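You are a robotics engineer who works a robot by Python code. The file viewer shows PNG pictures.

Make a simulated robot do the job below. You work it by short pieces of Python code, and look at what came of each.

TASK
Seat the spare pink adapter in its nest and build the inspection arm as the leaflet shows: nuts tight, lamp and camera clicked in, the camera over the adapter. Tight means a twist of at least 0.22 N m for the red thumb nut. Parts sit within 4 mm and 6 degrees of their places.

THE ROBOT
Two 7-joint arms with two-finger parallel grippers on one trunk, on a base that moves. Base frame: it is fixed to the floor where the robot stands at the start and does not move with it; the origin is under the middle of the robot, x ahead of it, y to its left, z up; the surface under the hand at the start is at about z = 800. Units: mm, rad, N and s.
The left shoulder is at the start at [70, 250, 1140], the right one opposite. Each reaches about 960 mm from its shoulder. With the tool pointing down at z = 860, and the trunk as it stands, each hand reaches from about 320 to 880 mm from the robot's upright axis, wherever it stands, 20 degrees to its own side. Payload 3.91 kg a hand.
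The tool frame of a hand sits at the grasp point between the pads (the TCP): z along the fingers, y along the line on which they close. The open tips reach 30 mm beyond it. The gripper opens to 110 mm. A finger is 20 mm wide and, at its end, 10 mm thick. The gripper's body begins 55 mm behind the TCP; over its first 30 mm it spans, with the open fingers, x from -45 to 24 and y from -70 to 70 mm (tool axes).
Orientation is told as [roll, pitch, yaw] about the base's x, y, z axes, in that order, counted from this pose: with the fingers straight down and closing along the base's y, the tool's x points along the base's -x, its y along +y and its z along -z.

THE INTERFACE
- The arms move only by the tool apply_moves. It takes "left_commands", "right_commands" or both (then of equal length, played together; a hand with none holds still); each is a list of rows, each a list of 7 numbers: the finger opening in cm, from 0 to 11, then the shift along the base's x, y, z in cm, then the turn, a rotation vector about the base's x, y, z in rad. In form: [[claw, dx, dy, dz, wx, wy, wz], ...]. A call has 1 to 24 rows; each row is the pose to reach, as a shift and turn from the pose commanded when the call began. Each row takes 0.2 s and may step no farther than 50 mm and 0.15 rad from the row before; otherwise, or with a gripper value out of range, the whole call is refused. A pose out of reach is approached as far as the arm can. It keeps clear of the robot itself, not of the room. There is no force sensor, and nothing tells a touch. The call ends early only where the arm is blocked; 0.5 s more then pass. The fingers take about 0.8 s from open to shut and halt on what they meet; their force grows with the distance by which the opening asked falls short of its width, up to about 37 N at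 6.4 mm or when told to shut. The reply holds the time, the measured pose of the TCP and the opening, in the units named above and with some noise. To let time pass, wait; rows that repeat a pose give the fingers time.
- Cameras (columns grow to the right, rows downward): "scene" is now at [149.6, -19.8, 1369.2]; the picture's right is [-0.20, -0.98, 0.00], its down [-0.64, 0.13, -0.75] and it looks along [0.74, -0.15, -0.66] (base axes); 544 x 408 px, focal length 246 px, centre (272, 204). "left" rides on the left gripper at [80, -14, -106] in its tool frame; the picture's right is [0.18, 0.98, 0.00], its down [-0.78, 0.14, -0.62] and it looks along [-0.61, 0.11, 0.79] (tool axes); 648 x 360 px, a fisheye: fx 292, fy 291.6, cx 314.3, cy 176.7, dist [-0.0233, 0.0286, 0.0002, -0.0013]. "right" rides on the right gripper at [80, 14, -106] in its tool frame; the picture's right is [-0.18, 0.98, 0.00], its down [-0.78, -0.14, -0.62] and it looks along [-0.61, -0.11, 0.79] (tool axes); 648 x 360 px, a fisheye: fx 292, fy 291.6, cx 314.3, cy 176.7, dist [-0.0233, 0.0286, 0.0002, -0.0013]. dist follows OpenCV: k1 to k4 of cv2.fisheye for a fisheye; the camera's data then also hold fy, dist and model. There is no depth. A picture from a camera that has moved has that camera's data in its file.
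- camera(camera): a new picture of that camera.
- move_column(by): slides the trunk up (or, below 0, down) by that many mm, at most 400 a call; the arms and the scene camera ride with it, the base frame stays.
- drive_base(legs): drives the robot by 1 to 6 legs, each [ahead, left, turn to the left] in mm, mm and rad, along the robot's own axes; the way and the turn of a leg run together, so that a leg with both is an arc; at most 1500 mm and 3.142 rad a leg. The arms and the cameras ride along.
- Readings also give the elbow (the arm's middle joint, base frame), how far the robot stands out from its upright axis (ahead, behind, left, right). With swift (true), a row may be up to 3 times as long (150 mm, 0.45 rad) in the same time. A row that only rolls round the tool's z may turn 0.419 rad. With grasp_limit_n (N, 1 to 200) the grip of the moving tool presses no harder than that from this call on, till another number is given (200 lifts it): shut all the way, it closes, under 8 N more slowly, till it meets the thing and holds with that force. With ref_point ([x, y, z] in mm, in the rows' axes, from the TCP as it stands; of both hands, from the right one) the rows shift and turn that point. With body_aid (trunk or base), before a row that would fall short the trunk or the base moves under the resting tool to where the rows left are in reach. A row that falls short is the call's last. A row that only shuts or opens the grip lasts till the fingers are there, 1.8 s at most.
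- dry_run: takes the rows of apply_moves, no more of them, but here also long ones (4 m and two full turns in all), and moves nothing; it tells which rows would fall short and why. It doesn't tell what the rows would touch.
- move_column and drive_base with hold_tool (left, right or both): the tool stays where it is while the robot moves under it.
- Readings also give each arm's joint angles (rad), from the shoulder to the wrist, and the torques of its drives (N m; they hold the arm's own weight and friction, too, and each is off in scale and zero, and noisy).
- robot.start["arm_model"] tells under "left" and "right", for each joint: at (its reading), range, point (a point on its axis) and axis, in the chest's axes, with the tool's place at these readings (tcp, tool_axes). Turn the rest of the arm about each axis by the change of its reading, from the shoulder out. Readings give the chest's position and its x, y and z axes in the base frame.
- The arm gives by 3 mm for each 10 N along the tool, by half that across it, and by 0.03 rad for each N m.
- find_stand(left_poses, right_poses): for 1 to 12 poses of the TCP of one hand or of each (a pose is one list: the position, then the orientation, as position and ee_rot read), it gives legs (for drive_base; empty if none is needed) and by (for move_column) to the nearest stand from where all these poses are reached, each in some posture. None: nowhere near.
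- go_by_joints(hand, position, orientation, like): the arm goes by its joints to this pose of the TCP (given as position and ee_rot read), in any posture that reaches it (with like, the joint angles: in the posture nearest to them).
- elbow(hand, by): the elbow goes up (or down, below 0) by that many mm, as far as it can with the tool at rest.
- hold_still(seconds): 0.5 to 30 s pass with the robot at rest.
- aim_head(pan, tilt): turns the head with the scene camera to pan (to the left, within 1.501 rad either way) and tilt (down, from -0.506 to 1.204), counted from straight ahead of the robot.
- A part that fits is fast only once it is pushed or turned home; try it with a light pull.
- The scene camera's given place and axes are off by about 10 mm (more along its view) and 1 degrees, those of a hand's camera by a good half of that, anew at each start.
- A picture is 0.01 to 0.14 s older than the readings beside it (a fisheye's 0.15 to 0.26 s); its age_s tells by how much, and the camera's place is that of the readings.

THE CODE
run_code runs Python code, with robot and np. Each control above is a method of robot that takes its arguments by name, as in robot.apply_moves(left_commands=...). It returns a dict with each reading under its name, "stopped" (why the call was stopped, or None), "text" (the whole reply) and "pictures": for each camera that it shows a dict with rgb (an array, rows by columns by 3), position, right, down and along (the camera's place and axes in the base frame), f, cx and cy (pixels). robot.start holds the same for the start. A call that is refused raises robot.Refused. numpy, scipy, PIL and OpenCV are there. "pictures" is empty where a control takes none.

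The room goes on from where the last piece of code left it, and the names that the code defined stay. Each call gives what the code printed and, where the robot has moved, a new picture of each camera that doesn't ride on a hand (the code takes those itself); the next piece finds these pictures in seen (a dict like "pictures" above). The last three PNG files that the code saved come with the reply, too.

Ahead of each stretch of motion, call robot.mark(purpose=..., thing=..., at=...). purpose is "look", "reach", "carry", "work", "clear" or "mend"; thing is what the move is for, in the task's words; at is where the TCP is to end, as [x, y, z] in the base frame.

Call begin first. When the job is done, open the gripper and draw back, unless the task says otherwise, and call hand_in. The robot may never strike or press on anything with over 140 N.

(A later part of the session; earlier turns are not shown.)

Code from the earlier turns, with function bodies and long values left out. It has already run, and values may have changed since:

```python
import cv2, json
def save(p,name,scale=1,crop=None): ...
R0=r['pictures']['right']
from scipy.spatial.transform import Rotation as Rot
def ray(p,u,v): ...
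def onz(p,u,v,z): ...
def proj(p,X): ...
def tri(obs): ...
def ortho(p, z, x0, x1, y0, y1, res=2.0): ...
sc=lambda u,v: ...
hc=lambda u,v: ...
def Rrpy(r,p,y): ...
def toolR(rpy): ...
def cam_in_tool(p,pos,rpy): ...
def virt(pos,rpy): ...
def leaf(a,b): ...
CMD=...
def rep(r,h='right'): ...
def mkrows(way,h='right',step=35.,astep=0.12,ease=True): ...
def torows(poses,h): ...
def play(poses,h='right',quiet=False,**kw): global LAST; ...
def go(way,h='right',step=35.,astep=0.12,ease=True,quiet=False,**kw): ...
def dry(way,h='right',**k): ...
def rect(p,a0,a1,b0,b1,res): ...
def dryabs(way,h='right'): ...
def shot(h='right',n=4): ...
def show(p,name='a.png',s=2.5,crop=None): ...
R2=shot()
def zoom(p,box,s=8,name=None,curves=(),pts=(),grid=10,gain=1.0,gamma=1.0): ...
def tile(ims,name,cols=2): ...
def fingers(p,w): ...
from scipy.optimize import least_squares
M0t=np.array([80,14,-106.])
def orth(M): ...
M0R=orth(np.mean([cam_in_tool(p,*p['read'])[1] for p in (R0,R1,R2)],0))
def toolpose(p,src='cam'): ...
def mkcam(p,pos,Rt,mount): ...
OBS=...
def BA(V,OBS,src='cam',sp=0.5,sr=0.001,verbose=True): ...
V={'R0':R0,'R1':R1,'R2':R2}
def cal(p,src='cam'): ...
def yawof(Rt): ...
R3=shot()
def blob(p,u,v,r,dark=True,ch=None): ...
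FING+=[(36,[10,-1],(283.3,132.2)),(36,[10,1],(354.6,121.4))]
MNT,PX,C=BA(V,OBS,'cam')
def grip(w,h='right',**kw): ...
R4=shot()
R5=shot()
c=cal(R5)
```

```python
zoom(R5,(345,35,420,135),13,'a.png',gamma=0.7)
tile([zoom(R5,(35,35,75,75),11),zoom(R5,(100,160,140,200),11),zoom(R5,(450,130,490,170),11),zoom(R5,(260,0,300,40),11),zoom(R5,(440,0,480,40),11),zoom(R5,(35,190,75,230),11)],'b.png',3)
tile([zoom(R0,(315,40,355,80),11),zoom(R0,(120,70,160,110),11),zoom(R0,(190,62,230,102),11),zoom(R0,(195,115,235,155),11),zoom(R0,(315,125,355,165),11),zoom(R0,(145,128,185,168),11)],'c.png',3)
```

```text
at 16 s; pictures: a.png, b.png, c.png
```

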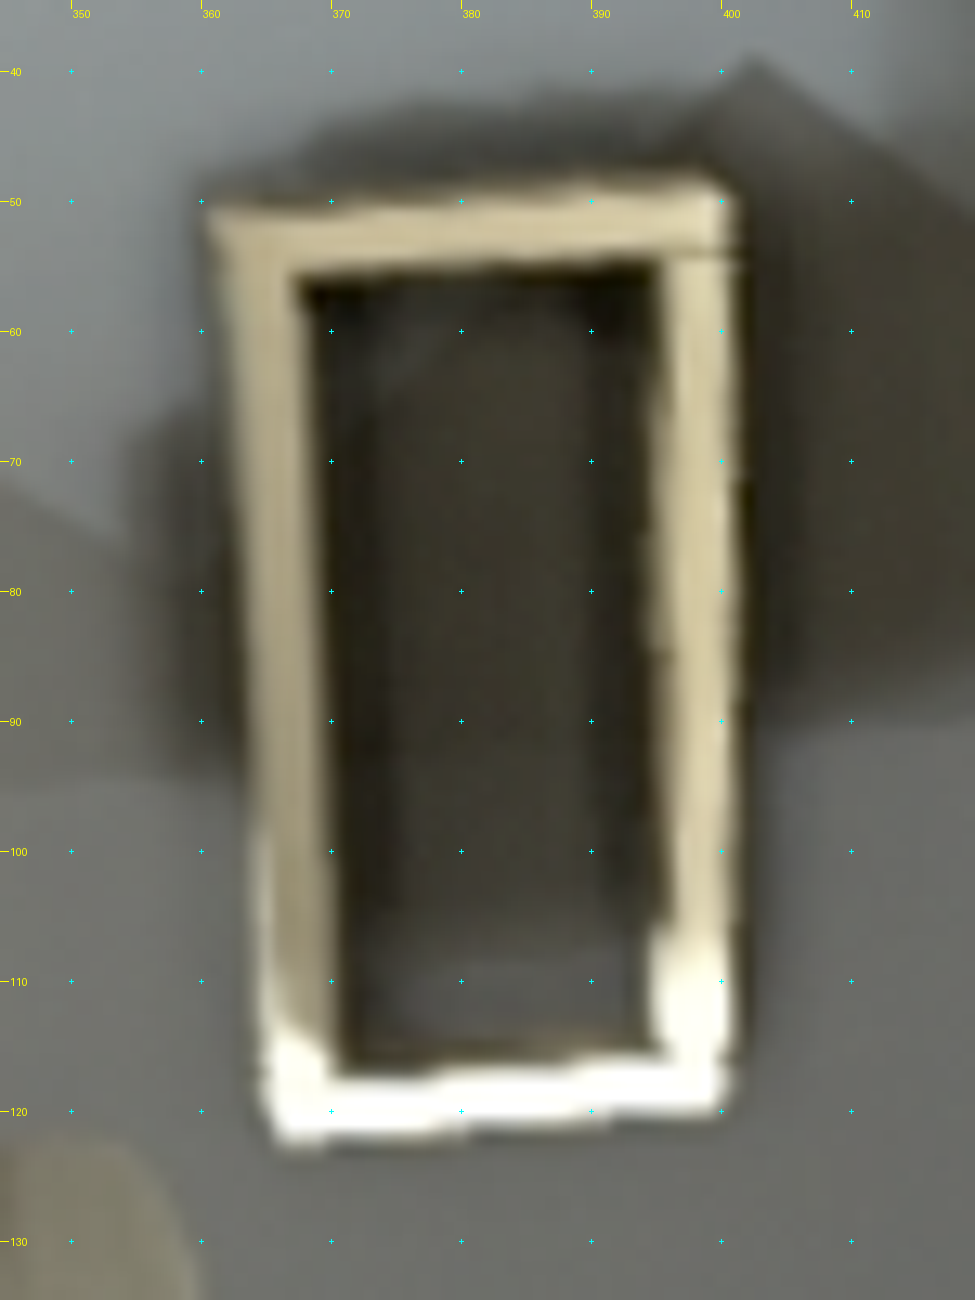

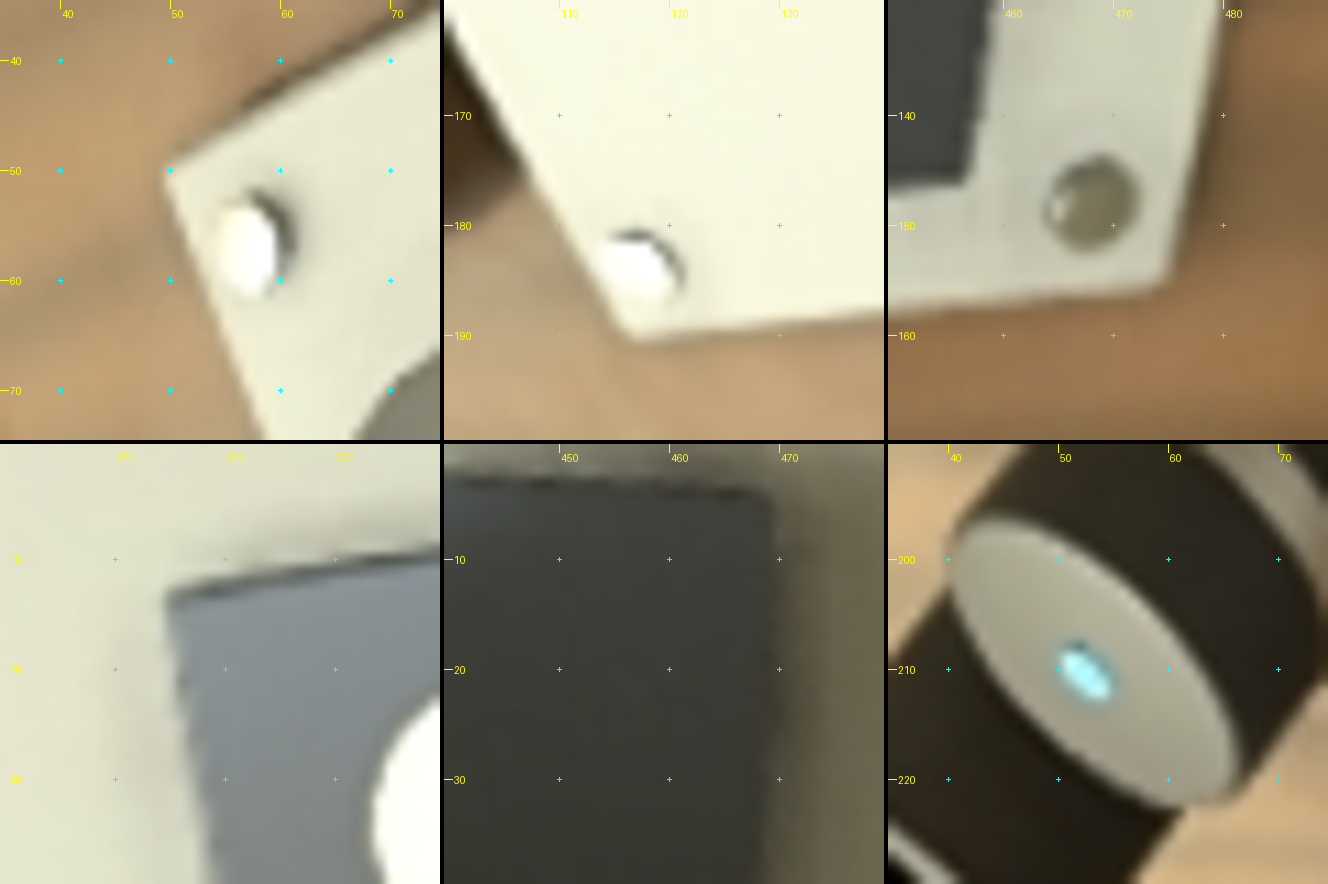

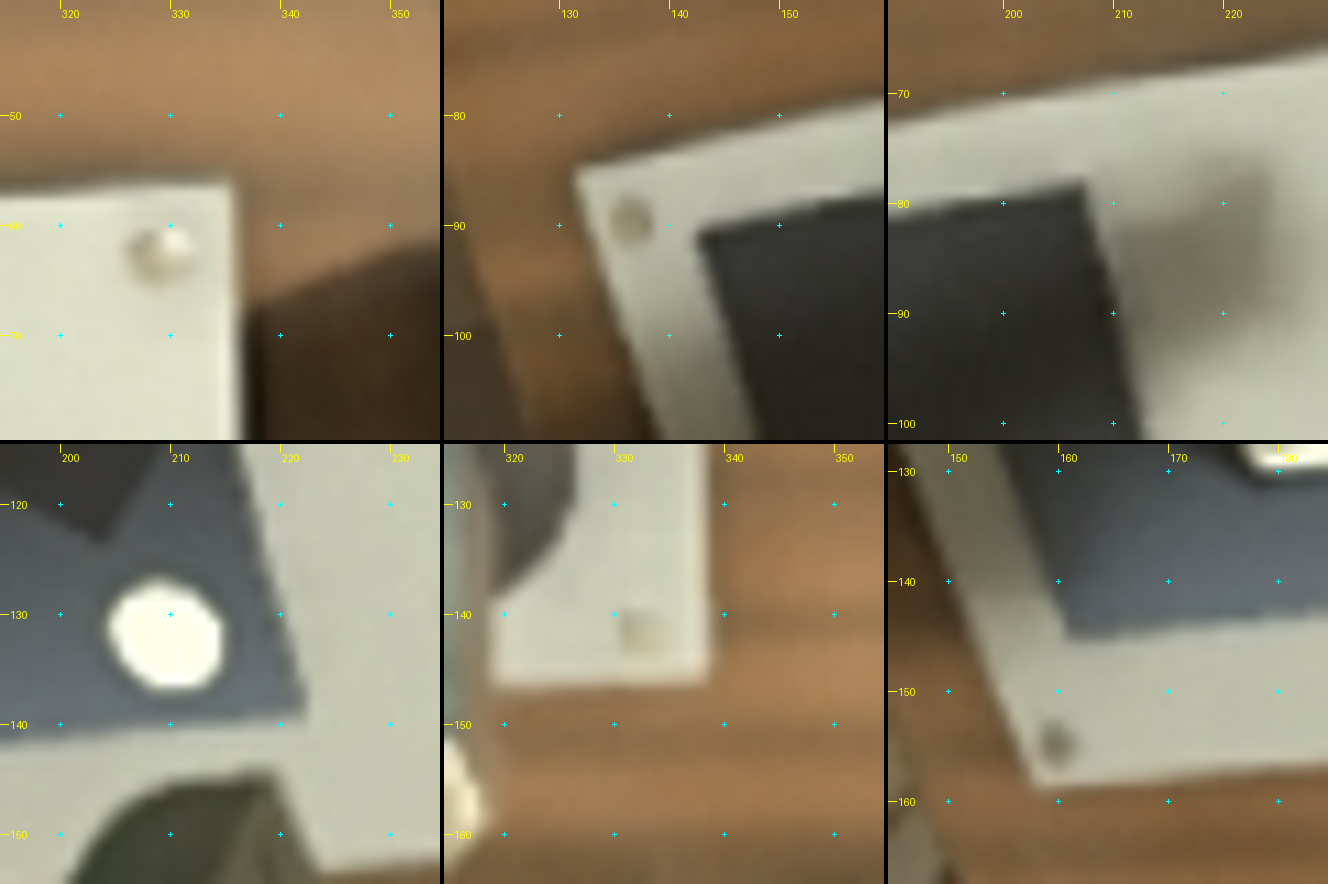

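```python
V['R5']=R5
OBS.update({'plFL':{'R5':(49.4,50.5),'R0':(338.7,146.2)},'plNL':{'R5':(116.4,190.8),'R0':(335.6,56.0)},'plNR':{'R5':(474.8,155.9),'R0':(131.3,85.2)},
'mFL':{'R5':(274.6,13.8),'R0':(222.6,139.6)},'mFR':{'R5':(469.5,4.3),'R0':(160.9,145.6)},'mNR':{'R5':(456.7,146.3),'R0':(142.5,90.6)},
'moon':{'R5':blob(R5,308.5,34,22,False),'R0':blob(R0,209.7,132,8,False)},'peak':{'R5':(321.8,58.0),'R0':(203.8,123.6)},'camdot':{'R5':blob(R5,52.4,210.3,5,False,2),'R0':blob(R0,373.2,80.6,5,False,2)}})
FING+=[]
MNT,PX,C=BA(V,OBS,'cam'); _=BA(V,OBS,'read')
```

```text
cam cost 20.4353538491634 mount [-0.183 -1.762  1.729] [9.923 5.319 0.757] fing [-0.305  0.92  -0.258] sd [0.506 0.286 0.603] [1.558 2.18  1.547]
   R0 [ 0.496  0.177 -0.165] [ 0.254 -0.342 -0.246]
   R1 [-0.228 -0.371 -0.48 ] [-0.279  0.361 -0.429]
   R2 [-0.397 -0.082  0.156] [-0.271 -0.052  0.141]
   R3 [-0.08   0.366  0.137] [ 0.048 -0.071  0.076]
   R5 [ 0.233 -0.088  0.321] [-0.02  -0.307 -0.019]
   nut1 [643.642  59.738 812.143] sd [0.7 0.6 1.2] [[-0.2, 0.1], [-0.1, 0.2], [0.1, -0.1]]
   phex [764.101 -73.826 826.634] sd [0.8 0.6 1.1] [[0.1, 0.1], [0.3, -0.0], [-0.2, -0.1]]
   lBL [ 688.922 -137.697  799.954] sd [0.8 0.7 1.2] [[0.2, 0.0], [-0.0, -0.3]]
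   nine [ 727.958 -157.517  878.669] sd [0.8 0.5 0.9] [[0.2, -0.0], [-0.1, -0.0], [0.0, 0.0]]
   plFR [ 593.874 -589.491  802.834] sd [2.  4.  4.2] [[-0.0, 0.2], [-0.0, -0.1]]
   lnut [ 683.91  -425.707  851.277] sd [5.5 4.1 6.5] [[0.0, 0.1], [-0.0, -0.1]]
   a1 [501.137  69.833 811.359] sd [0.4 0.5 1.2] [[-0.3, 0.1], [-0.1, 0.3], [0.1, -0.1]]
   a2 [518.731  69.509 812.138] sd [0.4 0.5 1.2] [[0.1, -0.1], [-0.1, 0.2], [-0.1, 0.0]]
   a3 [518.131  24.098 811.801] sd [0.4 0.6 1. ] [[0.2, -0.0], [0.1, -0.2], [-0.1, 0.0]]
   a4 [499.918  24.279 811.991] sd [0.4 0.6 1. ] [[-0.0, -0.0], [-0.1, 0.3], [-0.1, 0.0]]
   plFL [ 628.666 -232.699  808.665] sd [0.7 0.7 1.2] [[-0.2, -0.1], [-0.2, -0.4]]
   plNL [ 471.041 -214.642  808.485] sd [0.5 0.7 1.2] [[0.0, 0.0], [0.0, 0.0]]
   plNR [ 433.195 -566.754  807.72 ] sd [0.9 0.9 1.3] [[0.1, 0.0], [0.1, -0.0]]
   mFL [ 576.362 -430.367  811.515] sd [0.5 0.5 1.6] [[-0.2, -0.1], [-0.6, -0.3]]
   mFR [ 562.66  -558.336  811.559] sd [0.6 1.2 1.9] [[0.1, 0.0], [0.5, -0.0]]
   mNR [ 449.151 -546.375  810.68 ] sd [0.8 0.8 1.3] [[-0.1, -0.0], [-0.2, 0.0]]
   moon [ 557.748 -447.636  811.619] sd [0.5 0.5 1.4] [[0.0, 0.0], [0.1, 0.0]]
   peak [ 539.587 -452.305  811.447] sd [0.5 0.5 1.4] [[0.1, 0.0], [0.2, 0.1]]
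   camdot [ 499.375 -170.01   861.91 ] sd [0.5 0.7 1.1] [[0.2, 0.0], [0.1, 0.2]]
read cost 22.448509329484434 mount [-0.778 -2.398  1.999] [ 6.753  8.112 -1.462] fing [-0.346  0.802 -0.139] sd [0.499 0.286 0.588] [1.588 2.18  1.566]
   R0 [ 0.419  0.274 -0.699] [ 0.079 -0.018  0.296]
   R1 [-0.091 -0.317 -0.296] [ 0.014  0.109 -0.705]
   R2 [ 0.112  0.061 -0.149] [-0.231 -0.143  0.153]
   R3 [-0.533  0.365  0.714] [ 0.04  -0.121  0.163]
   R5 [ 0.063 -0.393  0.466] [-0.079 -0.193 -0.183]
   nut1 [643.539  59.222 812.579] sd [0.8 0.6 1.2] [[-0.3, 0.2], [-0.2, -0.0], [0.3, -0.1]]
   phex [764.3   -74.091 826.812] sd [0.8 0.6 1.1] [[-0.1, 0.0], [0.3, -0.1], [-0.2, 0.1]]
   lBL [ 689.532 -138.003  799.858] sd [0.8 0.7 1.2] [[0.2, 0.1], [-0.0, -0.4]]
   nine [ 728.467 -158.054  878.611] sd [0.8 0.5 0.9] [[0.1, -0.2], [-0.1, -0.0], [0.1, 0.1]]
   plFR [ 593.738 -586.763  806.152] sd [1.9 4.  4.2] [[-0.1, 0.3], [-0.0, -0.2]]
   lnut [ 680.574 -423.219  856.258] sd [5.4 3.9 6.4] [[0.0, 0.1], [-0.0, -0.0]]
   a1 [501.529  69.243 812.146] sd [0.4 0.5 1.2] [[-0.2, 0.1], [-0.2, 0.4], [0.0, -0.1]]
   a2 [518.979  68.955 812.973] sd [0.4 0.5 1.2] [[0.1, -0.1], [-0.1, 0.2], [-0.1, 0.0]]
   a3 [518.484  23.682 812.156] sd [0.4 0.6 1.1] [[0.2, -0.1], [0.1, -0.2], [-0.1, 0.1]]
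   a4 [500.371  23.839 812.31 ] sd [0.4 0.6 1. ] [[0.0, -0.1], [-0.2, 0.3], [-0.1, 0.1]]
   plFL [ 629.859 -233.237  808.119] sd [0.7 0.8 1.2] [[-0.2, -0.1], [-0.2, -0.4]]
   plNL [ 472.305 -215.534  807.47 ] sd [0.5 0.7 1.3] [[0.0, 0.0], [0.0, 0.0]]
   plNR [ 434.959 -567.603  807.479] sd [0.9 0.9 1.3] [[0.1, 0.0], [0.2, -0.0]]
   mFL [ 577.952 -430.783  811.13 ] sd [0.5 0.5 1.5] [[-0.1, -0.1], [-0.5, -0.3]]
   mFR [ 564.41  -559.327  810.726] sd [0.6 1.2 1.9] [[0.1, 0.0], [0.4, -0.0]]
   mNR [ 450.884 -547.165  810.424] sd [0.8 0.8 1.3] [[-0.1, -0.0], [-0.1, 0.0]]
   moon [ 559.351 -448.118  811.27 ] sd [0.5 0.5 1.5] [[0.1, 0.0], [0.2, 0.1]]
   peak [ 541.195 -452.833  811.111] sd [0.5 0.6 1.4] [[0.1, 0.1], [0.3, 0.1]]
   camdot [ 500.602 -170.917  860.973] sd [0.5 0.7 1.1] [[0.1, 0.0], [0.0, 0.1]]
at 16 s; pictures: none, as the robot has not moved
```

```python
PY=np.radians(-6.2); ex=np.array([np.cos(PY),np.sin(PY),0]); ey=np.array([-np.sin(PY),np.cos(PY),0]); ez=np.array([0,0,1.])
c=C['R5']; N0=np.array([517,-493.6,0])
for z in (811,814,816):
    print(z)
    for k,uv in {'oFLb':(360.3,50.3),'oFR':(401,48.3),'oNL':(365.8,122.7),'oNR':(400.3,120),'iFL':(367,55.6),'iFR':(396,54.3),'iNL':(370.3,117.3),'iNR':(396,115.7)}.items():
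        X=onz(c,*uv,z)-N0; print('  ',k,round(X@ex,1),round(X@ey,1),end=';')
    print()
def rectc(cen,a,b,z,ex=ex,ey=ey,n=8):
    cs=[(a,b),(a,-b),(-a,-b),(-a,b),(a,b)];out=[]
    for (p,q),(r_,s) in zip(cs[:-1],cs[1:]):
        for t in np.linspace(0,1,n): out.append([*(np.array(cen[:2])+ex[:2]*(p+t*(r_-p))+ey[:2]*(q+t*(s-q))),z])
    return np.array(out)
```

```text
811
   oFLb 20.8 17.9;   oFR 20.7 -9.7;   oNL -34.0 17.0;   oNR -34.0 -9.2;   iFL 16.8 13.7;   iFR 16.6 -6.1;   iNL -29.8 13.5;   iNR -30.1 -5.8;
814
   oFLb 21.6 18.2;   oFR 21.5 -8.9;   oNL -32.4 17.4;   oNR -32.4 -8.5;   iFL 17.6 14.1;   iFR 17.4 -5.4;   iNL -28.3 13.9;   iNR -28.6 -5.1;
816
   oFLb 22.0 18.4;   oFR 21.9 -8.4;   oNL -31.3 17.6;   oNR -31.3 -7.9;   iFL 18.1 14.3;   iFR 17.9 -4.9;   iNL -27.3 14.2;   iNR -27.6 -4.6;
at 16 s; pictures: none, as the robot has not moved
```

```python
NEST=N0-5.0*ex+4.75*ey
def tcam(): return mkcam(R0,np.zeros(3),np.eye(3),MNT)
ct=tcam(); A=[onz(ct,*uv,23.8) for uv in [(296,110.3),(332.5,105),(312.3,183.3)]]; print(A)
ADT=np.array([(A[0][0]+A[2][0])/2,(A[0][1]+A[1][1])/2,0]); print(ADT)
YN=PY-np.pi
tgt=NEST-toolR([0,0,YN])@ADT; tgt[2]=858
OFF=np.array([1.6,-0.3,-1.0])
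go([(tgt+OFF+[0,5,14],[0,0,YN],None),(tgt+OFF,[0,0,YN],None)],step=20)
R6=shot(); c=cal(R6); print(tgt,c['tp'],yawof(c['tR']),YN+2*np.pi)
zoom(R6,(260,60,390,200),9,'a.png',curves=[proj(c,rectc(NEST,26,13,816)),proj(c,rectc(NEST,23.2,10,816))],gamma=0.8)
```

```text
[array([23.63 , -8.462, 23.8  ]), array([23.359,  9.209, 23.8  ]), array([-22.078,  -9.009,  23.8  ])]
[0.776 0.374 0.   ]
t 17.6 pos [511.9, -488.9, 855.7] rot [-0.006, 0.0, 3.037] w 17.0 stop None
  q [1.281, 1.347, -1.468, 1.813, -1.676, 1.407, 0.576] tq [10.9, 3.99, 11.25, 2.15, -0.03, 0.04, 0.05]
[ 511.811 -487.883  858.   ] [ 513.183 -488.27   855.539] [-0.003  0.001  3.037] 3.0333822399661448
at 18 s; pictures: scene, a.png
```

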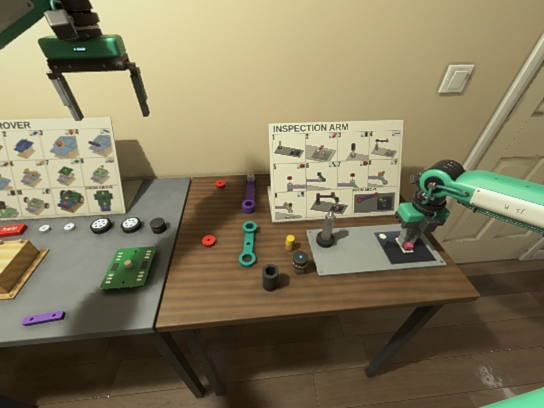

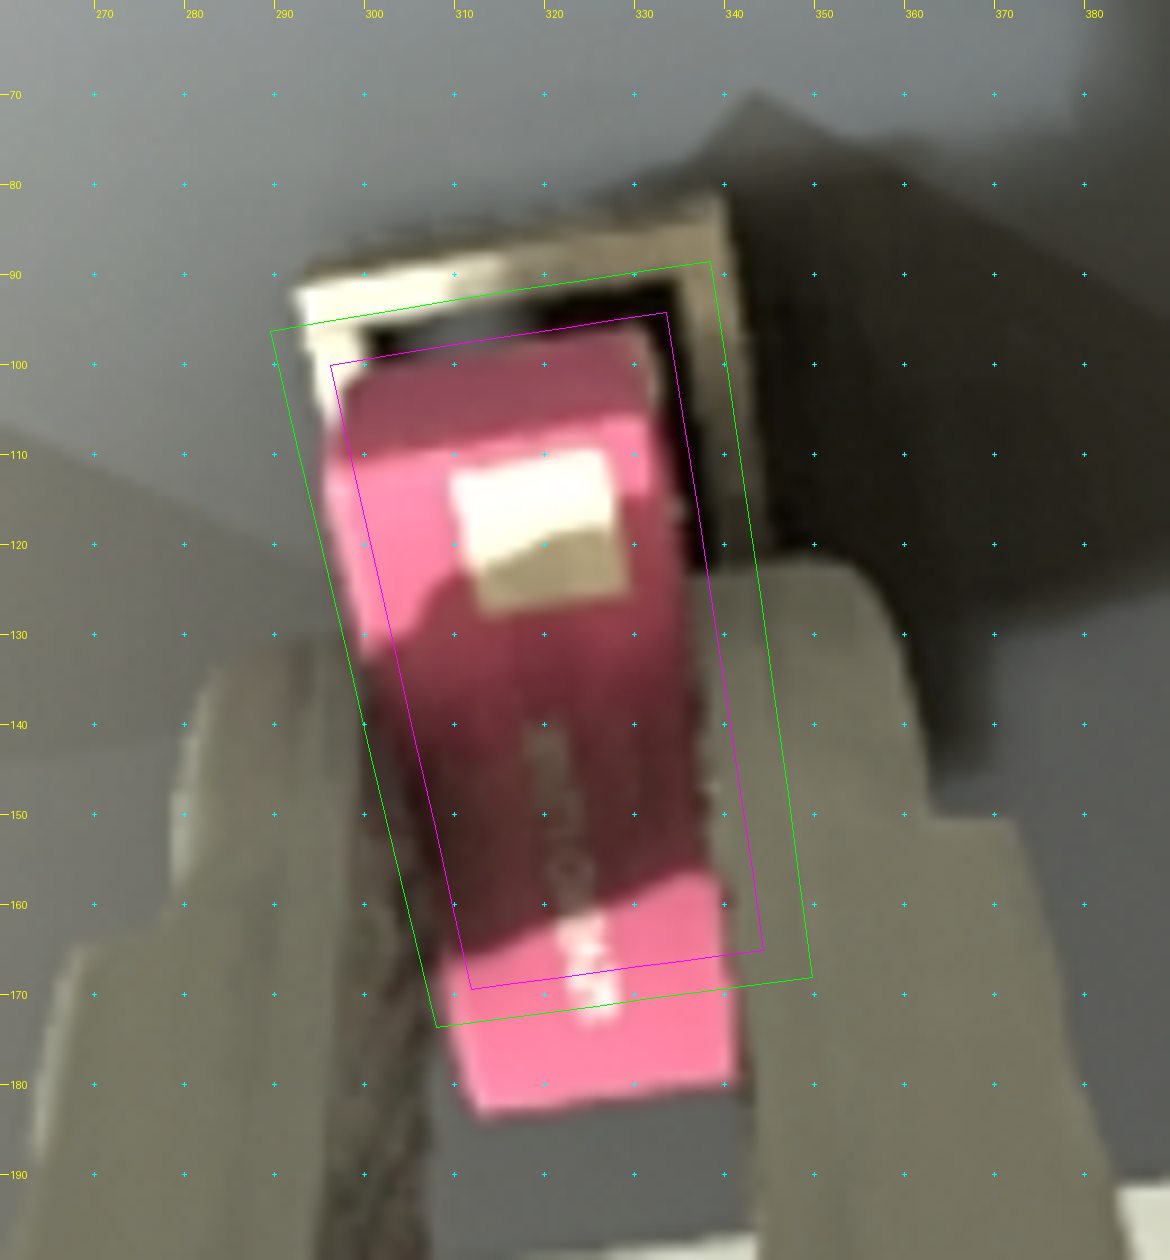

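```python
show(R6,'b.png',3)
c=cal(R6); print({k:proj(c,PX[k])[0].round(1) for k in ('moon','peak','mFL','mFR','mNR','plNR','plNL','plFL')})
ims=[]
for k in ('moon','peak','mFL','mFR','mNR','plNR'):
    u,v=proj(c,PX[k])[0]; ims.append(zoom(R6,(u-22,max(v-22,0),u+22,max(v-22,0)+44),10,pts=[(u,v)],gamma=0.7))
tile(ims,'a.png',3)
```

```text
{'moon': array([227.4,  81. ]), 'peak': array([247.2, 106.6]), 'mFL': array([188. ,  62.1]), 'mFR': array([427.7,  19.8]), 'mNR': array([425.4, 189.3]), 'plNR': array([450.2, 196.4]), 'plNL': array([ 86.8, 233.5]), 'plFL': array([  2.5, 105.9])}
at 18 s; pictures: b.png, a.png
```

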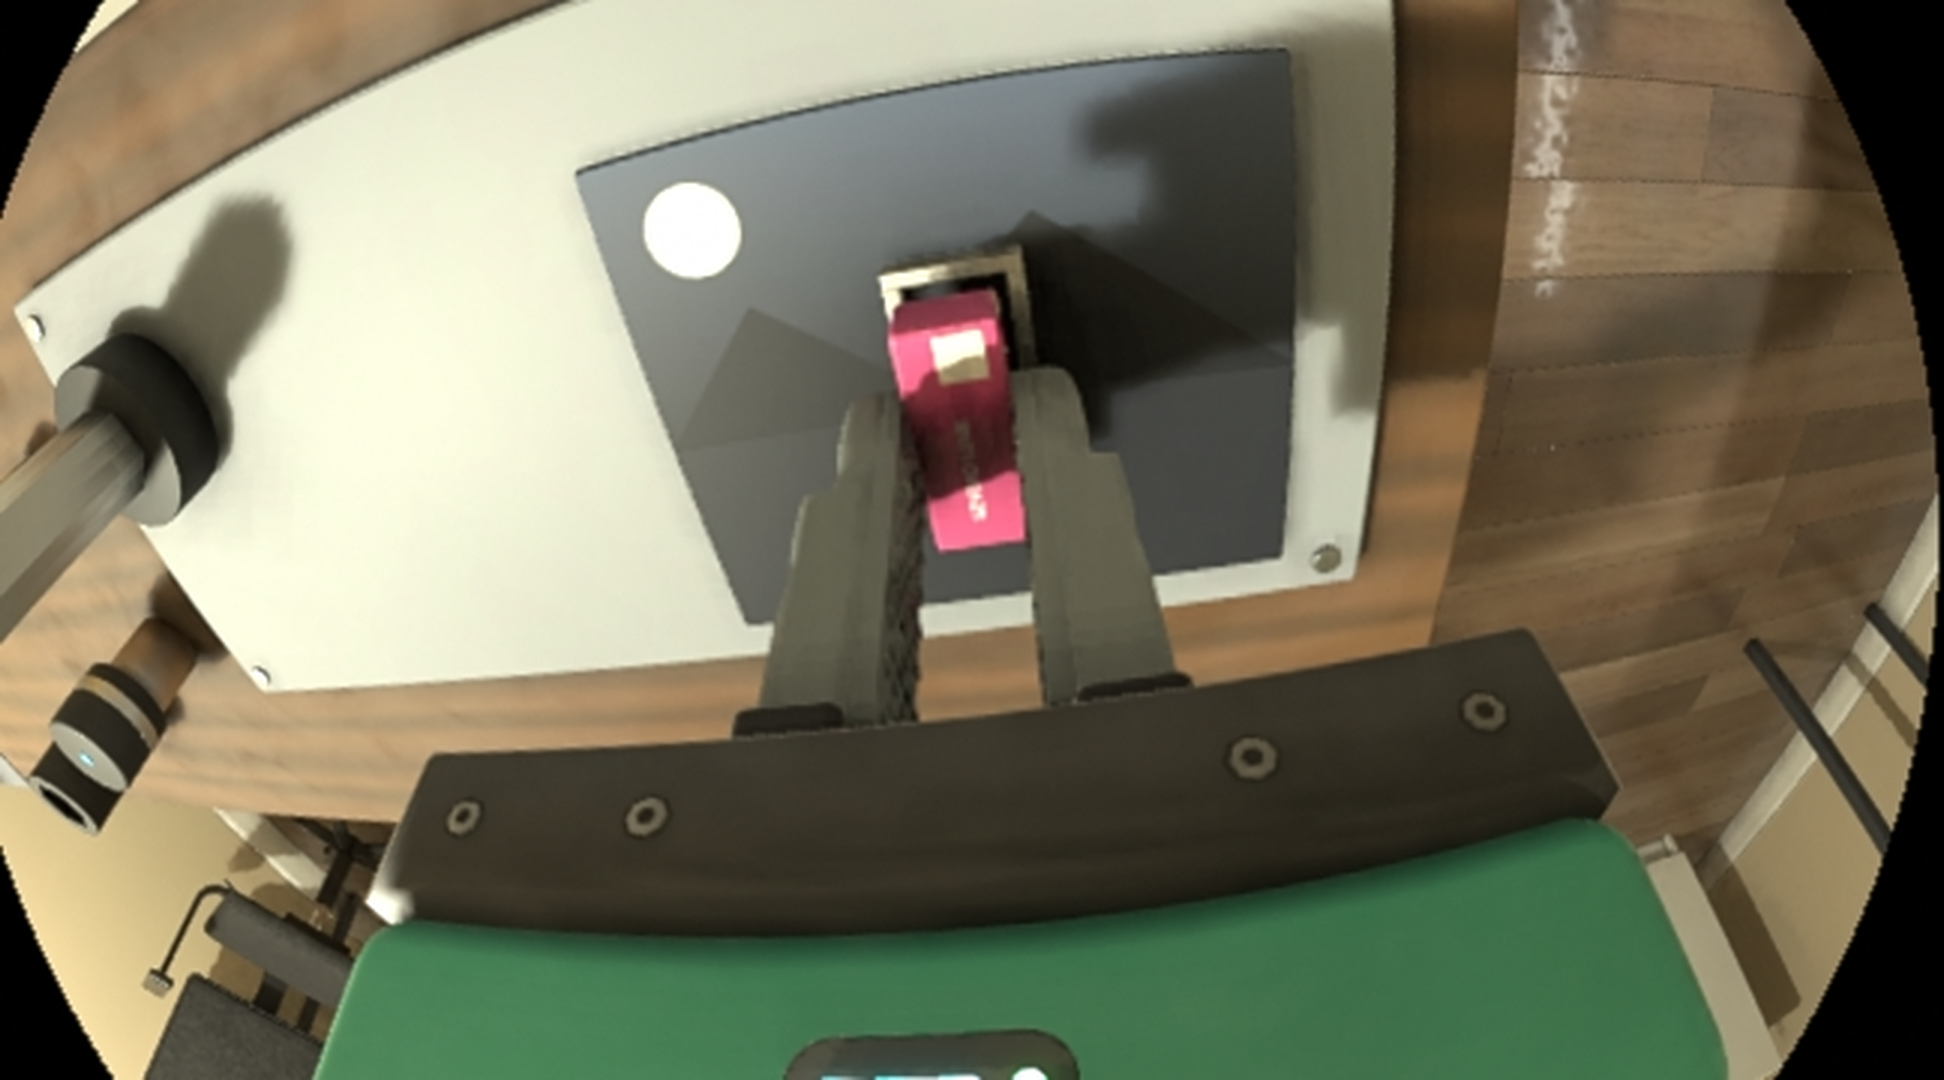

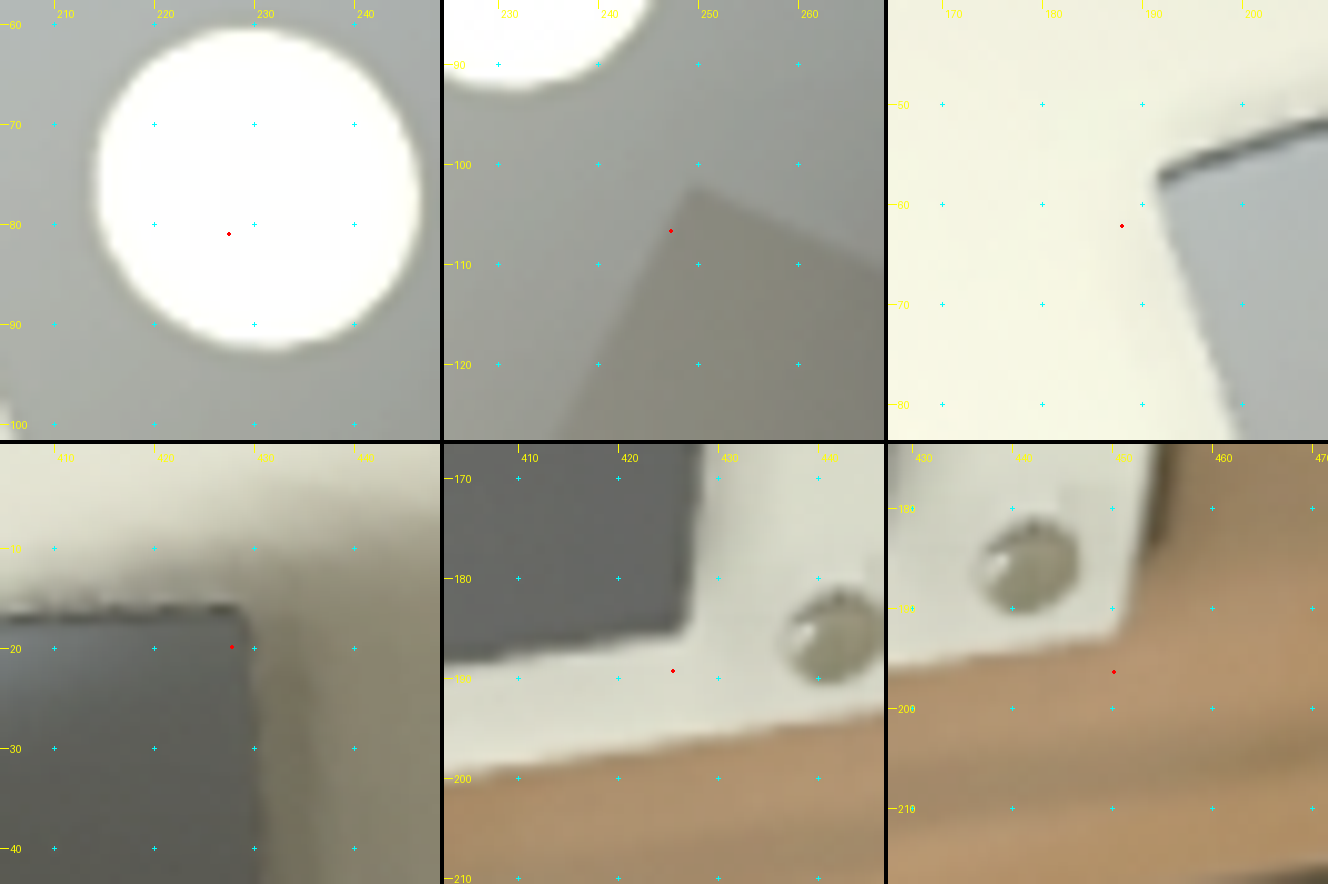

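```python
V['R6']=R6
for k,uv in {'moon':blob(R6,230,76.5,24,False),'peak':(249.3,101.9),'mFL':(191.4,58.0),'mFR':(429.2,16.5),'mNR':(426.9,185.4),'plNR':(450.8,192.8)}.items(): OBS[k]['R6']=uv
OBS['camdot']['R6']=blob(R6,28.7,252.7,5,False,2)
MNT,PX,C=BA(V,OBS,'cam',1.0,0.003); M2,PX2,C2=BA(V,OBS,'read',1.0,0.003)
for n in V: print(n,'true',C[n]['tp'],C2[n]['tp'],'cam',toolpose(V[n])[0],'read',V[n]['read'][0],'cmd',V[n].get('cmd',[0])[0])
```

```text
cam cost 19.217009393254717 mount [-0.93  -1.787  2.123] [10.014  8.478  0.583] fing [-0.359  0.78  -0.152] sd [0.627 0.43  0.774] [2.45  3.011 2.109]
   R0 [ 0.751  0.301 -0.199] [ 1.012 -1.04  -1.414]
   R1 [-0.511 -0.461 -0.922] [-0.105  1.418 -2.722]
   R2 [-0.571 -0.072  0.131] [-1.137 -0.113  0.691]
   R3 [-0.227  0.538  0.323] [ 0.049 -0.058  0.616]
   R5 [ 1.006 -0.762 -0.417] [-0.938 -1.972 -0.415]
   R6 [-0.337  0.425  1.145] [0.766 0.125 0.857]
   nut1 [643.489  59.673 811.598] sd [1.  0.9 1.5] [[-0.1, 0.1], [-0.0, 0.1], [0.1, -0.1]]
   phex [764.22  -74.128 825.374] sd [1.3 0.9 1.5] [[-0.1, 0.0], [0.2, 0.0], [-0.1, 0.0]]
   lBL [ 688.8   -137.654  798.935] sd [1.1 0.9 1.6] [[0.2, 0.0], [-0.0, -0.3]]
   nine [ 727.974 -157.798  877.499] sd [1.2 0.8 1.4] [[0.0, 0.0], [-0.0, -0.0], [0.0, 0.0]]
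   plFR [ 591.647 -586.607  804.725] sd [3.  5.5 6. ] [[-0.0, 0.1], [-0.0, -0.1]]
   lnut [ 680.544 -423.746  853.471] sd [7.  4.9 8.3] [[0.0, 0.1], [-0.0, -0.0]]
   a1 [500.991  69.814 811.248] sd [0.7 0.8 1.5] [[-0.3, 0.1], [-0.1, 0.2], [0.1, -0.1]]
   a2 [518.548  69.481 811.969] sd [0.7 0.8 1.5] [[0.1, -0.1], [-0.0, 0.1], [-0.1, 0.0]]
   a3 [517.98   24.149 811.5  ] sd [0.7 0.8 1.3] [[0.2, -0.1], [0.1, -0.3], [-0.1, 0.0]]
   a4 [499.805  24.349 811.742] sd [0.7 0.8 1.3] [[-0.0, -0.1], [-0.1, 0.2], [-0.1, 0.0]]
   plFL [ 629.575 -232.486  806.742] sd [0.9 0.9 1.5] [[-0.1, -0.0], [-0.1, -0.1]]
   plNL [ 471.4   -214.32   805.886] sd [0.7 0.9 1.6] [[0.0, 0.0], [0.0, 0.0]]
   plNR [ 433.081 -567.981  804.873] sd [1.1 1.  1.5] [[-0.1, -0.0], [0.1, -0.0], [0.1, 0.1]]
   mFL [ 576.865 -430.841  808.526] sd [0.7 0.7 1.5] [[-0.0, 0.1], [-0.5, -0.4], [-0.2, -0.2]]
   mFR [ 563.095 -560.198  808.302] sd [0.8 1.1 1.9] [[0.1, 0.1], [0.3, -0.0], [-0.0, -0.0]]
   mNR [ 448.928 -547.835  807.73 ] sd [1.1 0.9 1.5] [[0.1, -0.1], [-0.4, -0.0], [-0.2, 0.0]]
   moon [ 558.281 -448.25   808.762] sd [0.7 0.7 1.4] [[0.0, -0.0], [0.2, 0.1], [0.0, 0.0]]
   peak [ 540.107 -452.897  808.832] sd [0.7 0.7 1.4] [[-0.1, -0.1], [0.2, 0.2], [0.1, 0.1]]
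   camdot [ 499.812 -169.646  859.757] sd [0.7 0.9 1.4] [[0.1, -0.0], [0.1, 0.1], [0.0, 0.1]]
read cost 21.12023433967906 mount [-0.98  -2.056  1.924] [8.28  9.537 0.068] fing [-0.353  0.811 -0.114] sd [0.628 0.437 0.769] [2.479 2.996 2.137]
   R0 [ 0.365  0.504 -0.969] [ 1.373  0.391 -0.581]
   R1 [-0.319 -0.506 -0.797] [-0.045  0.879 -3.086]
   R2 [ 0.017  0.065 -0.215] [-1.115 -0.321  0.7  ]
   R3 [-0.722  0.565  1.012] [ 0.045 -0.269  0.815]
   R5 [-0.488 -1.225 -0.222] [-0.941 -1.052 -0.856]
   R6 [1.304 0.449 1.396] [0.846 0.028 0.275]
   nut1 [643.68   59.062 812.119] sd [1.  0.9 1.5] [[-0.2, 0.1], [-0.0, 0.1], [0.1, -0.1]]
   phex [764.574 -74.802 825.825] sd [1.3 0.9 1.6] [[-0.1, 0.0], [0.2, 0.1], [-0.1, 0.0]]
   lBL [ 689.27  -138.391  799.179] sd [1.1 0.9 1.6] [[0.2, 0.0], [-0.0, -0.3]]
   nine [ 728.415 -158.684  877.848] sd [1.2 0.8 1.4] [[0.0, -0.0], [-0.0, -0.0], [0.0, 0.0]]
   plFR [ 591.328 -585.653  806.895] sd [3.  5.4 6. ] [[-0.0, 0.2], [-0.0, -0.1]]
   lnut [ 678.436 -422.919  856.778] sd [6.8 4.8 8.1] [[0.0, 0.0], [-0.0, -0.0]]
   a1 [501.32   69.25  811.912] sd [0.7 0.8 1.5] [[-0.3, 0.1], [-0.1, 0.3], [0.1, -0.1]]
   a2 [518.82   68.924 812.659] sd [0.7 0.8 1.5] [[0.1, -0.1], [-0.0, 0.1], [-0.1, 0.0]]
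   a3 [518.282  23.61  811.94 ] sd [0.7 0.8 1.4] [[0.2, -0.1], [0.1, -0.3], [-0.1, 0.1]]
   a4 [500.141  23.813 812.168] sd [0.7 0.8 1.4] [[0.0, -0.1], [-0.1, 0.2], [-0.1, 0.0]]
   plFL [ 630.036 -233.407  806.947] sd [0.9 0.9 1.5] [[-0.1, -0.0], [-0.1, -0.2]]
   plNL [ 471.999 -215.371  806.085] sd [0.7 0.9 1.6] [[0.0, 0.0], [0.0, 0.0]]
   plNR [ 433.828 -568.531  805.755] sd [1.1 1.  1.5] [[-0.1, -0.1], [0.2, -0.0], [0.1, 0.1]]
   mFL [ 577.357 -431.585  809.167] sd [0.7 0.8 1.5] [[-0.0, 0.1], [-0.5, -0.4], [-0.2, -0.2]]
   mFR [ 563.571 -560.855  808.955] sd [0.9 1.2 1.9] [[0.1, 0.1], [0.2, -0.0], [-0.0, -0.1]]
   mNR [ 449.649 -548.413  808.582] sd [1.1 1.  1.5] [[0.1, -0.1], [-0.3, -0.0], [-0.1, 0.0]]
   moon [ 558.797 -448.974  809.428] sd [0.7 0.7 1.5] [[0.1, 0.0], [0.2, 0.1], [0.0, 0.0]]
   peak [ 540.654 -453.622  809.52 ] sd [0.8 0.7 1.5] [[-0.1, -0.1], [0.3, 0.2], [0.1, 0.1]]
   camdot [ 500.444 -170.742  859.88 ] sd [0.7 0.9 1.4] [[0.0, -0.0], [0.0, 0.0], [-0.0, 0.1]]
R0 true [ 441.418 -234.115 1133.852] [ 442.665 -235.896 1134.731] cam [ 440.666 -234.416 1134.05 ] read [ 442.3 -236.4 1135.7] cmd 0
R1 true [ 613.014 -281.825 1048.736] [ 613.281 -283.206 1049.403] cam [ 613.525 -281.364 1049.658] read [ 613.6 -282.7 1050.2] cmd [ 615. -285. 1050.]
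R2 true [507.926  50.514 915.408] [508.017  49.665 915.485] cam [508.497  50.586 915.277] read [508.   49.6 915.7] cmd [510.  50. 915.]
R3 true [508.835  47.038 854.712] [509.078  46.165 854.712] cam [509.062  46.5   854.389] read [509.8  45.6 853.7] cmd [511.   46.5 855. ]
R5 true [ 509.378 -445.234  896.198] [ 509.812 -445.825  896.478] cam [ 508.373 -444.472  896.614] read [ 510.3 -444.6  896.7] cmd [ 510. -445.  895.]
R6 true [ 512.846 -487.845  856.684] [ 513.204 -488.451  857.096] cam [ 513.183 -488.27   855.539] read [ 511.9 -488.9  855.7] cmd [ 513.411 -488.183  857.   ]
at 18 s; pictures: none, as the robot has not moved
```

```python
def toolpose(p,src='avg'):
    G=orth(np.stack([p['right'],p['down'],p['along']],1)); Rt=G@M0R.T
    a=np.array(p['position'])-Rt@M0t
    if src=='avg': return (a+p['read'][0])/2,(orth(Rt+toolR(p['read'][1])))
    return (a if src=='cam' else p['read'][0]),Rt
def cal(p,src='avg'): return mkcam(p,*toolpose(p,src),MNT)
OBS['niFL']={'R5':(367,55.6),'R6':(299.5,96.3)}; OBS['niFR']={'R5':(395.8,54.3),'R6':(334.7,90.7)}
MNT,PX,C=BA(V,OBS,'avg',0.8,0.002)
for z in (813,814):
  for n,D in {'R5':{'oFR':(401,48.6),'oNL':(366,122.3),'oNR':(400,119.7),'iFL':(367,55.6),'iFR':(396,54.3),'iNL':(370,117.7),'iNR':(396.3,116)},'R6':{'oFL':(291.7,91.3),'oFR':(339.8,84.3),'iFL':(299.5,96.3),'iFR':(334.7,90.7)}}.items():
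    print(z,n,{k:(round(float((onz(C[n],*uv,z)-NEST)@ex),1),round(float((onz(C[n],*uv,z)-NEST)@ey),1)) for k,uv in D.items()})
c=C['R6'];ct=tcam()
print(c['tp'],yawof(c['tR']))
for uv,zt in [((296,110.3),23.3),((332.5,105),23.3),((312.3,183.3),23.3),((297.7,101),35),((330.8,96),35)]:
    X=c['tp']+c['tR']@onz(ct,*uv,zt); print(round((X-NEST)@ex,1),round((X-NEST)@ey,1),X[2].round(1))
```

```text
avg cost 21.89260083523445 mount [-0.667 -2.021  1.861] [8.307 7.841 0.413] fing [-0.335  0.851 -0.16 ] sd [0.577 0.36  0.701] [2.057 2.616 1.841]
   R0 [ 0.581  0.454 -0.427] [ 0.91  -0.494 -0.719]
   R1 [-0.33  -0.565 -0.747] [-0.29   0.723 -1.721]
   R2 [-0.299 -0.001 -0.069] [-0.528 -0.121  0.113]
   R3 [-0.466  0.499  0.569] [ 0.066 -0.104  0.464]
   R5 [ 0.141 -1.045 -0.331] [-0.676 -0.855 -0.102]
   R6 [0.39  0.521 1.172] [0.469 0.103 0.341]
   nut1 [643.512  59.426 812.364] sd [0.9 0.7 1.4] [[-0.2, 0.1], [-0.0, 0.1], [0.1, -0.1]]
   phex [764.172 -74.268 826.388] sd [1.1 0.8 1.3] [[-0.1, 0.0], [0.3, 0.0], [-0.1, 0.0]]
   lBL [ 688.98  -137.941  799.702] sd [1.  0.8 1.4] [[0.2, 0.0], [-0.0, -0.3]]
   nine [ 728.039 -158.08   878.336] sd [1.  0.7 1.2] [[0.1, -0.0], [-0.0, -0.0], [0.0, 0.0]]
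   plFR [ 592.89  -588.045  803.952] sd [2.6 4.8 5.2] [[-0.0, 0.2], [-0.0, -0.1]]
   lnut [ 681.176 -424.215  853.79 ] sd [6.4 4.5 7.5] [[0.0, 0.1], [-0.0, -0.0]]
   a1 [501.244  69.636 811.896] sd [0.6 0.7 1.4] [[-0.3, 0.1], [-0.1, 0.3], [0.1, -0.1]]
   a2 [518.75   69.306 812.667] sd [0.6 0.7 1.4] [[0.1, -0.1], [-0.1, 0.1], [-0.1, 0.1]]
   a3 [518.18   23.988 812.075] sd [0.6 0.7 1.2] [[0.2, -0.1], [0.1, -0.3], [-0.1, 0.1]]
   a4 [500.034  24.189 812.275] sd [0.6 0.7 1.2] [[-0.0, -0.1], [-0.1, 0.2], [-0.1, 0.0]]
   plFL [ 629.945 -232.885  807.036] sd [0.8 0.8 1.3] [[-0.1, -0.1], [-0.1, -0.2]]
   plNL [ 471.775 -214.777  806.344] sd [0.6 0.8 1.4] [[0.0, 0.0], [0.0, 0.0]]
   plNR [ 433.565 -568.082  805.751] sd [1.  0.9 1.3] [[-0.1, -0.1], [0.2, -0.0], [0.1, 0.1]]
   mFL [ 577.13  -431.265  809.172] sd [0.6 0.7 1.4] [[-0.0, 0.1], [-0.6, -0.5], [-0.2, -0.2]]
   mFR [ 563.38  -560.24   809.298] sd [0.7 1.  1.7] [[0.1, 0.0], [0.2, -0.0], [0.0, 0.0]]
   mNR [ 449.398 -547.977  808.58 ] sd [0.9 0.8 1.3] [[0.1, -0.1], [-0.3, -0.1], [-0.1, 0.0]]
   moon [ 558.582 -448.639  809.468] sd [0.6 0.6 1.3] [[0.0, -0.1], [0.1, 0.0], [0.0, 0.1]]
   peak [ 540.443 -453.268  809.558] sd [0.6 0.6 1.3] [[-0.1, -0.1], [0.2, 0.2], [0.2, 0.1]]
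   camdot [ 500.247 -170.078  860.104] sd [0.6 0.8 1.2] [[0.1, -0.1], [0.1, 0.1], [0.0, 0.1]]
   niFL [ 537.176 -482.486  814.579] sd [0.7 0.6 1.6] [[0.1, 0.2], [-0.1, -0.2]]
   niFR [ 535.157 -501.442  814.796] sd [0.8 0.7 1.7] [[-0.0, -0.0], [0.0, 0.0]]
813 R5 {'oFR': (27.3, -14.7), 'oNL': (-26.0, 11.5), 'oNR': (-26.0, -13.9), 'iFL': (23.6, 8.3), 'iFR': (23.4, -11.2), 'iNL': (-22.5, 8.5), 'iNR': (-22.8, -11.0)}
813 R6 {'oFL': (26.8, 12.2), 'oFR': (26.5, -13.8), 'iFL': (23.1, 8.7), 'iFR': (23.2, -10.6)}
814 R5 {'oFR': (27.5, -14.4), 'oNL': (-25.5, 11.6), 'oNR': (-25.5, -13.6), 'iFL': (23.9, 8.5), 'iFR': (23.7, -10.9), 'iNL': (-22.0, 8.6), 'iNR': (-22.3, -10.8)}
814 R6 {'oFL': (27.1, 12.0), 'oFR': (26.8, -13.8), 'iFL': (23.5, 8.5), 'iFR': (23.6, -10.6)}
[ 512.931 -488.064  856.792] [-0.005  0.001  3.037]
24.1 8.9 833.5
23.9 -8.7 833.5
-21.2 9.2 833.5
24.1 8.9 821.8
24.0 -8.3 821.8
at 18 s; pictures: none, as the robot has not moved
```

```python
def nudge(d,rz=0,w=None,n=None,h='right',**kw):
    p,Q,w0=CMD[h]; d=np.array(d,float)
    n=n or max(1,int(np.ceil(np.linalg.norm(d)/5)))
    return play([(p+d*(i/n),Rrpy(0,0,rz*i/n)@Q,w0 if w is None else w0+(w-w0)*i/n) for i in range(1,n+1)],h,**kw)
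def locate(p,obs,sp=1.0,sr=0.003):
    pos,Rt=toolpose(p)
    def f(x):
        c=mkcam(p,pos+x[:3],Rot.from_rotvec(x[3:]).as_matrix()@Rt,MNT)
        return np.concatenate([x[:3]/sp,x[3:]/sr]+[(proj(c,X)[0]-uv)/0.3 for X,uv in obs])
    s=least_squares(f,np.zeros(6),x_scale=[1,1,1,.003,.003,.003]); x=s.x
    print('locate',x[:3].round(2),(x[3:]*1000).round(1),'res',(s.fun[6:]*0.3).round(1))
    return mkcam(p,pos+x[:3],Rot.from_rotvec(x[3:]).as_matrix()@Rt,MNT)
def track(pa,ca,pb,cb,Xs,half=9,search=10,nz=(0,0,1.)):
    """find 3D points Xs (known in picture a) in picture b by warped patch matching"""
    ga=cv2.GaussianBlur(pa['rgb'].astype(np.float32).mean(2),(0,0),0.6); gb=cv2.GaussianBlur(pb['rgb'].astype(np.float32).mean(2),(0,0),0.6); out=[]
    for X in Xs:
        u,v=proj(cb,X)[0]; ui,vi=int(round(u)),int(round(v))
        if not(half+2<ui<645-half and half+2<vi<357-half): continue
        J=np.stack([(proj(ca,onz(cb,u+du,v+dv,X[2]))[0]-proj(ca,onz(cb,u-du,v-dv,X[2]))[0])/2 for du,dv in((1,0),(0,1))],1)
        g=np.stack(np.meshgrid(np.arange(-half,half+1),np.arange(-half,half+1)),-1)@J.T+proj(ca,X)[0]
        T=cv2.remap(ga,g[...,0].astype(np.float32),g[...,1].astype(np.float32),cv2.INTER_CUBIC,borderMode=cv2.BORDER_REPLICATE)
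        W=cv2.getRectSubPix(gb,(2*(half+search)+1,)*2,(ui,vi)); m=cv2.matchTemplate(W,T,cv2.TM_CCOEFF_NORMED)
        m2=cv2.resize(m,None,fx=9,fy=9,interpolation=cv2.INTER_CUBIC); j,i=np.unravel_index(m2.argmax(),m2.shape)
        if m2.max()>0.85: out.append((X,np.array([ui-search+(i-4)/9,vi-search+(j-4)/9])))
    return out
NEST=NEST+0.95*ex-1.05*ey
nudge(-0.45*ex-1.25*ey+[0,0,-4.5],n=2)
R7=shot()
LM=[PX[k] for k in('peak','mFL','mFR','mNR','plNR')]
c=locate(R7,track(R6,C['R6'],R7,cal(R7),LM)+track(R6,C['R6'],R7,cal(R7),[PX['moon']],half=22))
def adrep(c):
    for uv,zt in [((296,110.3),23.3),((332.5,105),23.3),((312.3,183.3),23.3)]:
        X=c['tp']+c['tR']@onz(ct,*uv,zt); print(round((X-NEST)@ex,1),round((X-NEST)@ey,1),X[2].round(1))
adrep(c)
zoom(R7,(270,70,370,195),10,'a.png',gamma=0.8)
```

```text
t 18.3 pos [512.7, -489.9, 851.1] rot [-0.004, 0.0, 3.037] w 17.0 stop None
  q [1.276, 1.347, -1.47, 1.81, -1.679, 1.4, 0.572] tq [10.48, 4.55, 11.06, 1.81, 0.08, 0.04, -0.02]
locate [ 0.    0.91 -0.36] [ 1.3 -1.1 -0.4] res [ 0.1 -0.1 -0.2  0.2  0.  -0.1 -0.  -0.  -0.2  0.1  0.1  0. ]
22.7 9.0 828.5
22.5 -8.5 828.4
-22.6 9.4 828.5
at 18 s; pictures: scene, a.png
```

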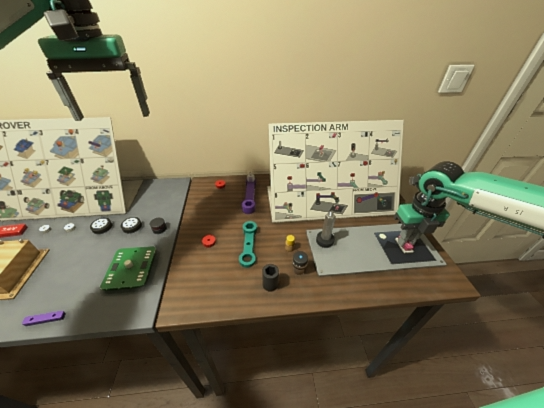

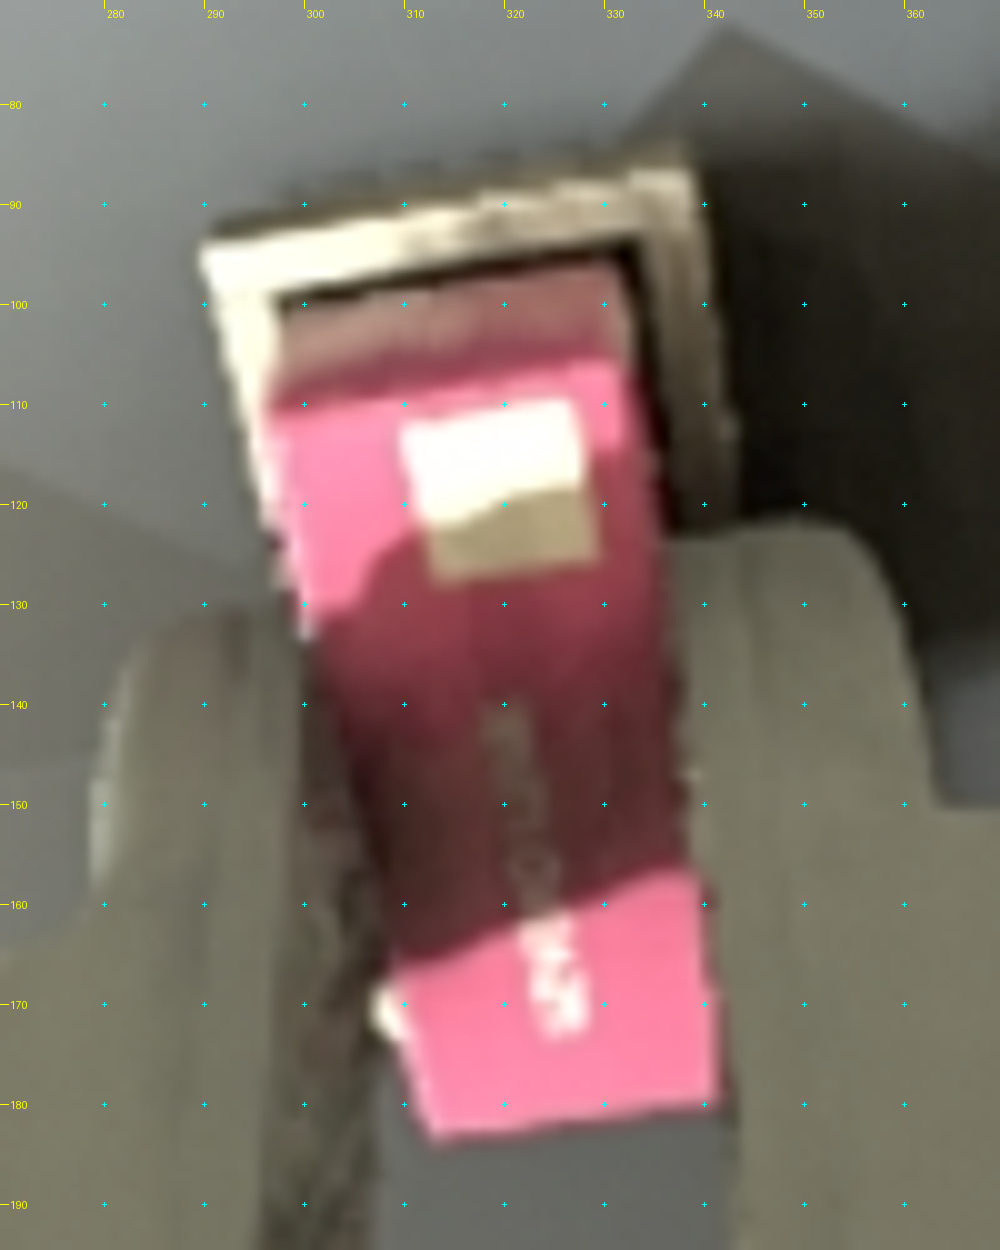

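```python
nudge(-0.35*ey+[0,0,-7.6],n=3)
R8=shot()
c=locate(R8,track(R6,C['R6'],R8,cal(R8),LM)+track(R6,C['R6'],R8,cal(R8),[PX['moon']],half=22)); adrep(c)
zoom(R8,(270,70,370,195),10,'a.png',gamma=0.8)
```

```text
t 19.2 pos [512.2, -488.5, 848.1] rot [-0.002, 0.004, 3.037] w 17.0 stop None
  q [1.265, 1.347, -1.473, 1.81, -1.686, 1.386, 0.574] tq [9.17, 4.83, 9.08, 1.78, 0.31, 0.4, -0.04]
locate [ 0.21  0.04 -1.1 ] [0.5 0.4 0.1] res [-0.   0.1  0.1 -0.1 -0.1 -0.1  0.1 -0.  -0.1  0.   0.   0.1]
22.3 8.9 823.0
22.1 -8.6 823.0
-23.0 9.3 822.9
at 19 s; pictures: scene, a.png
```

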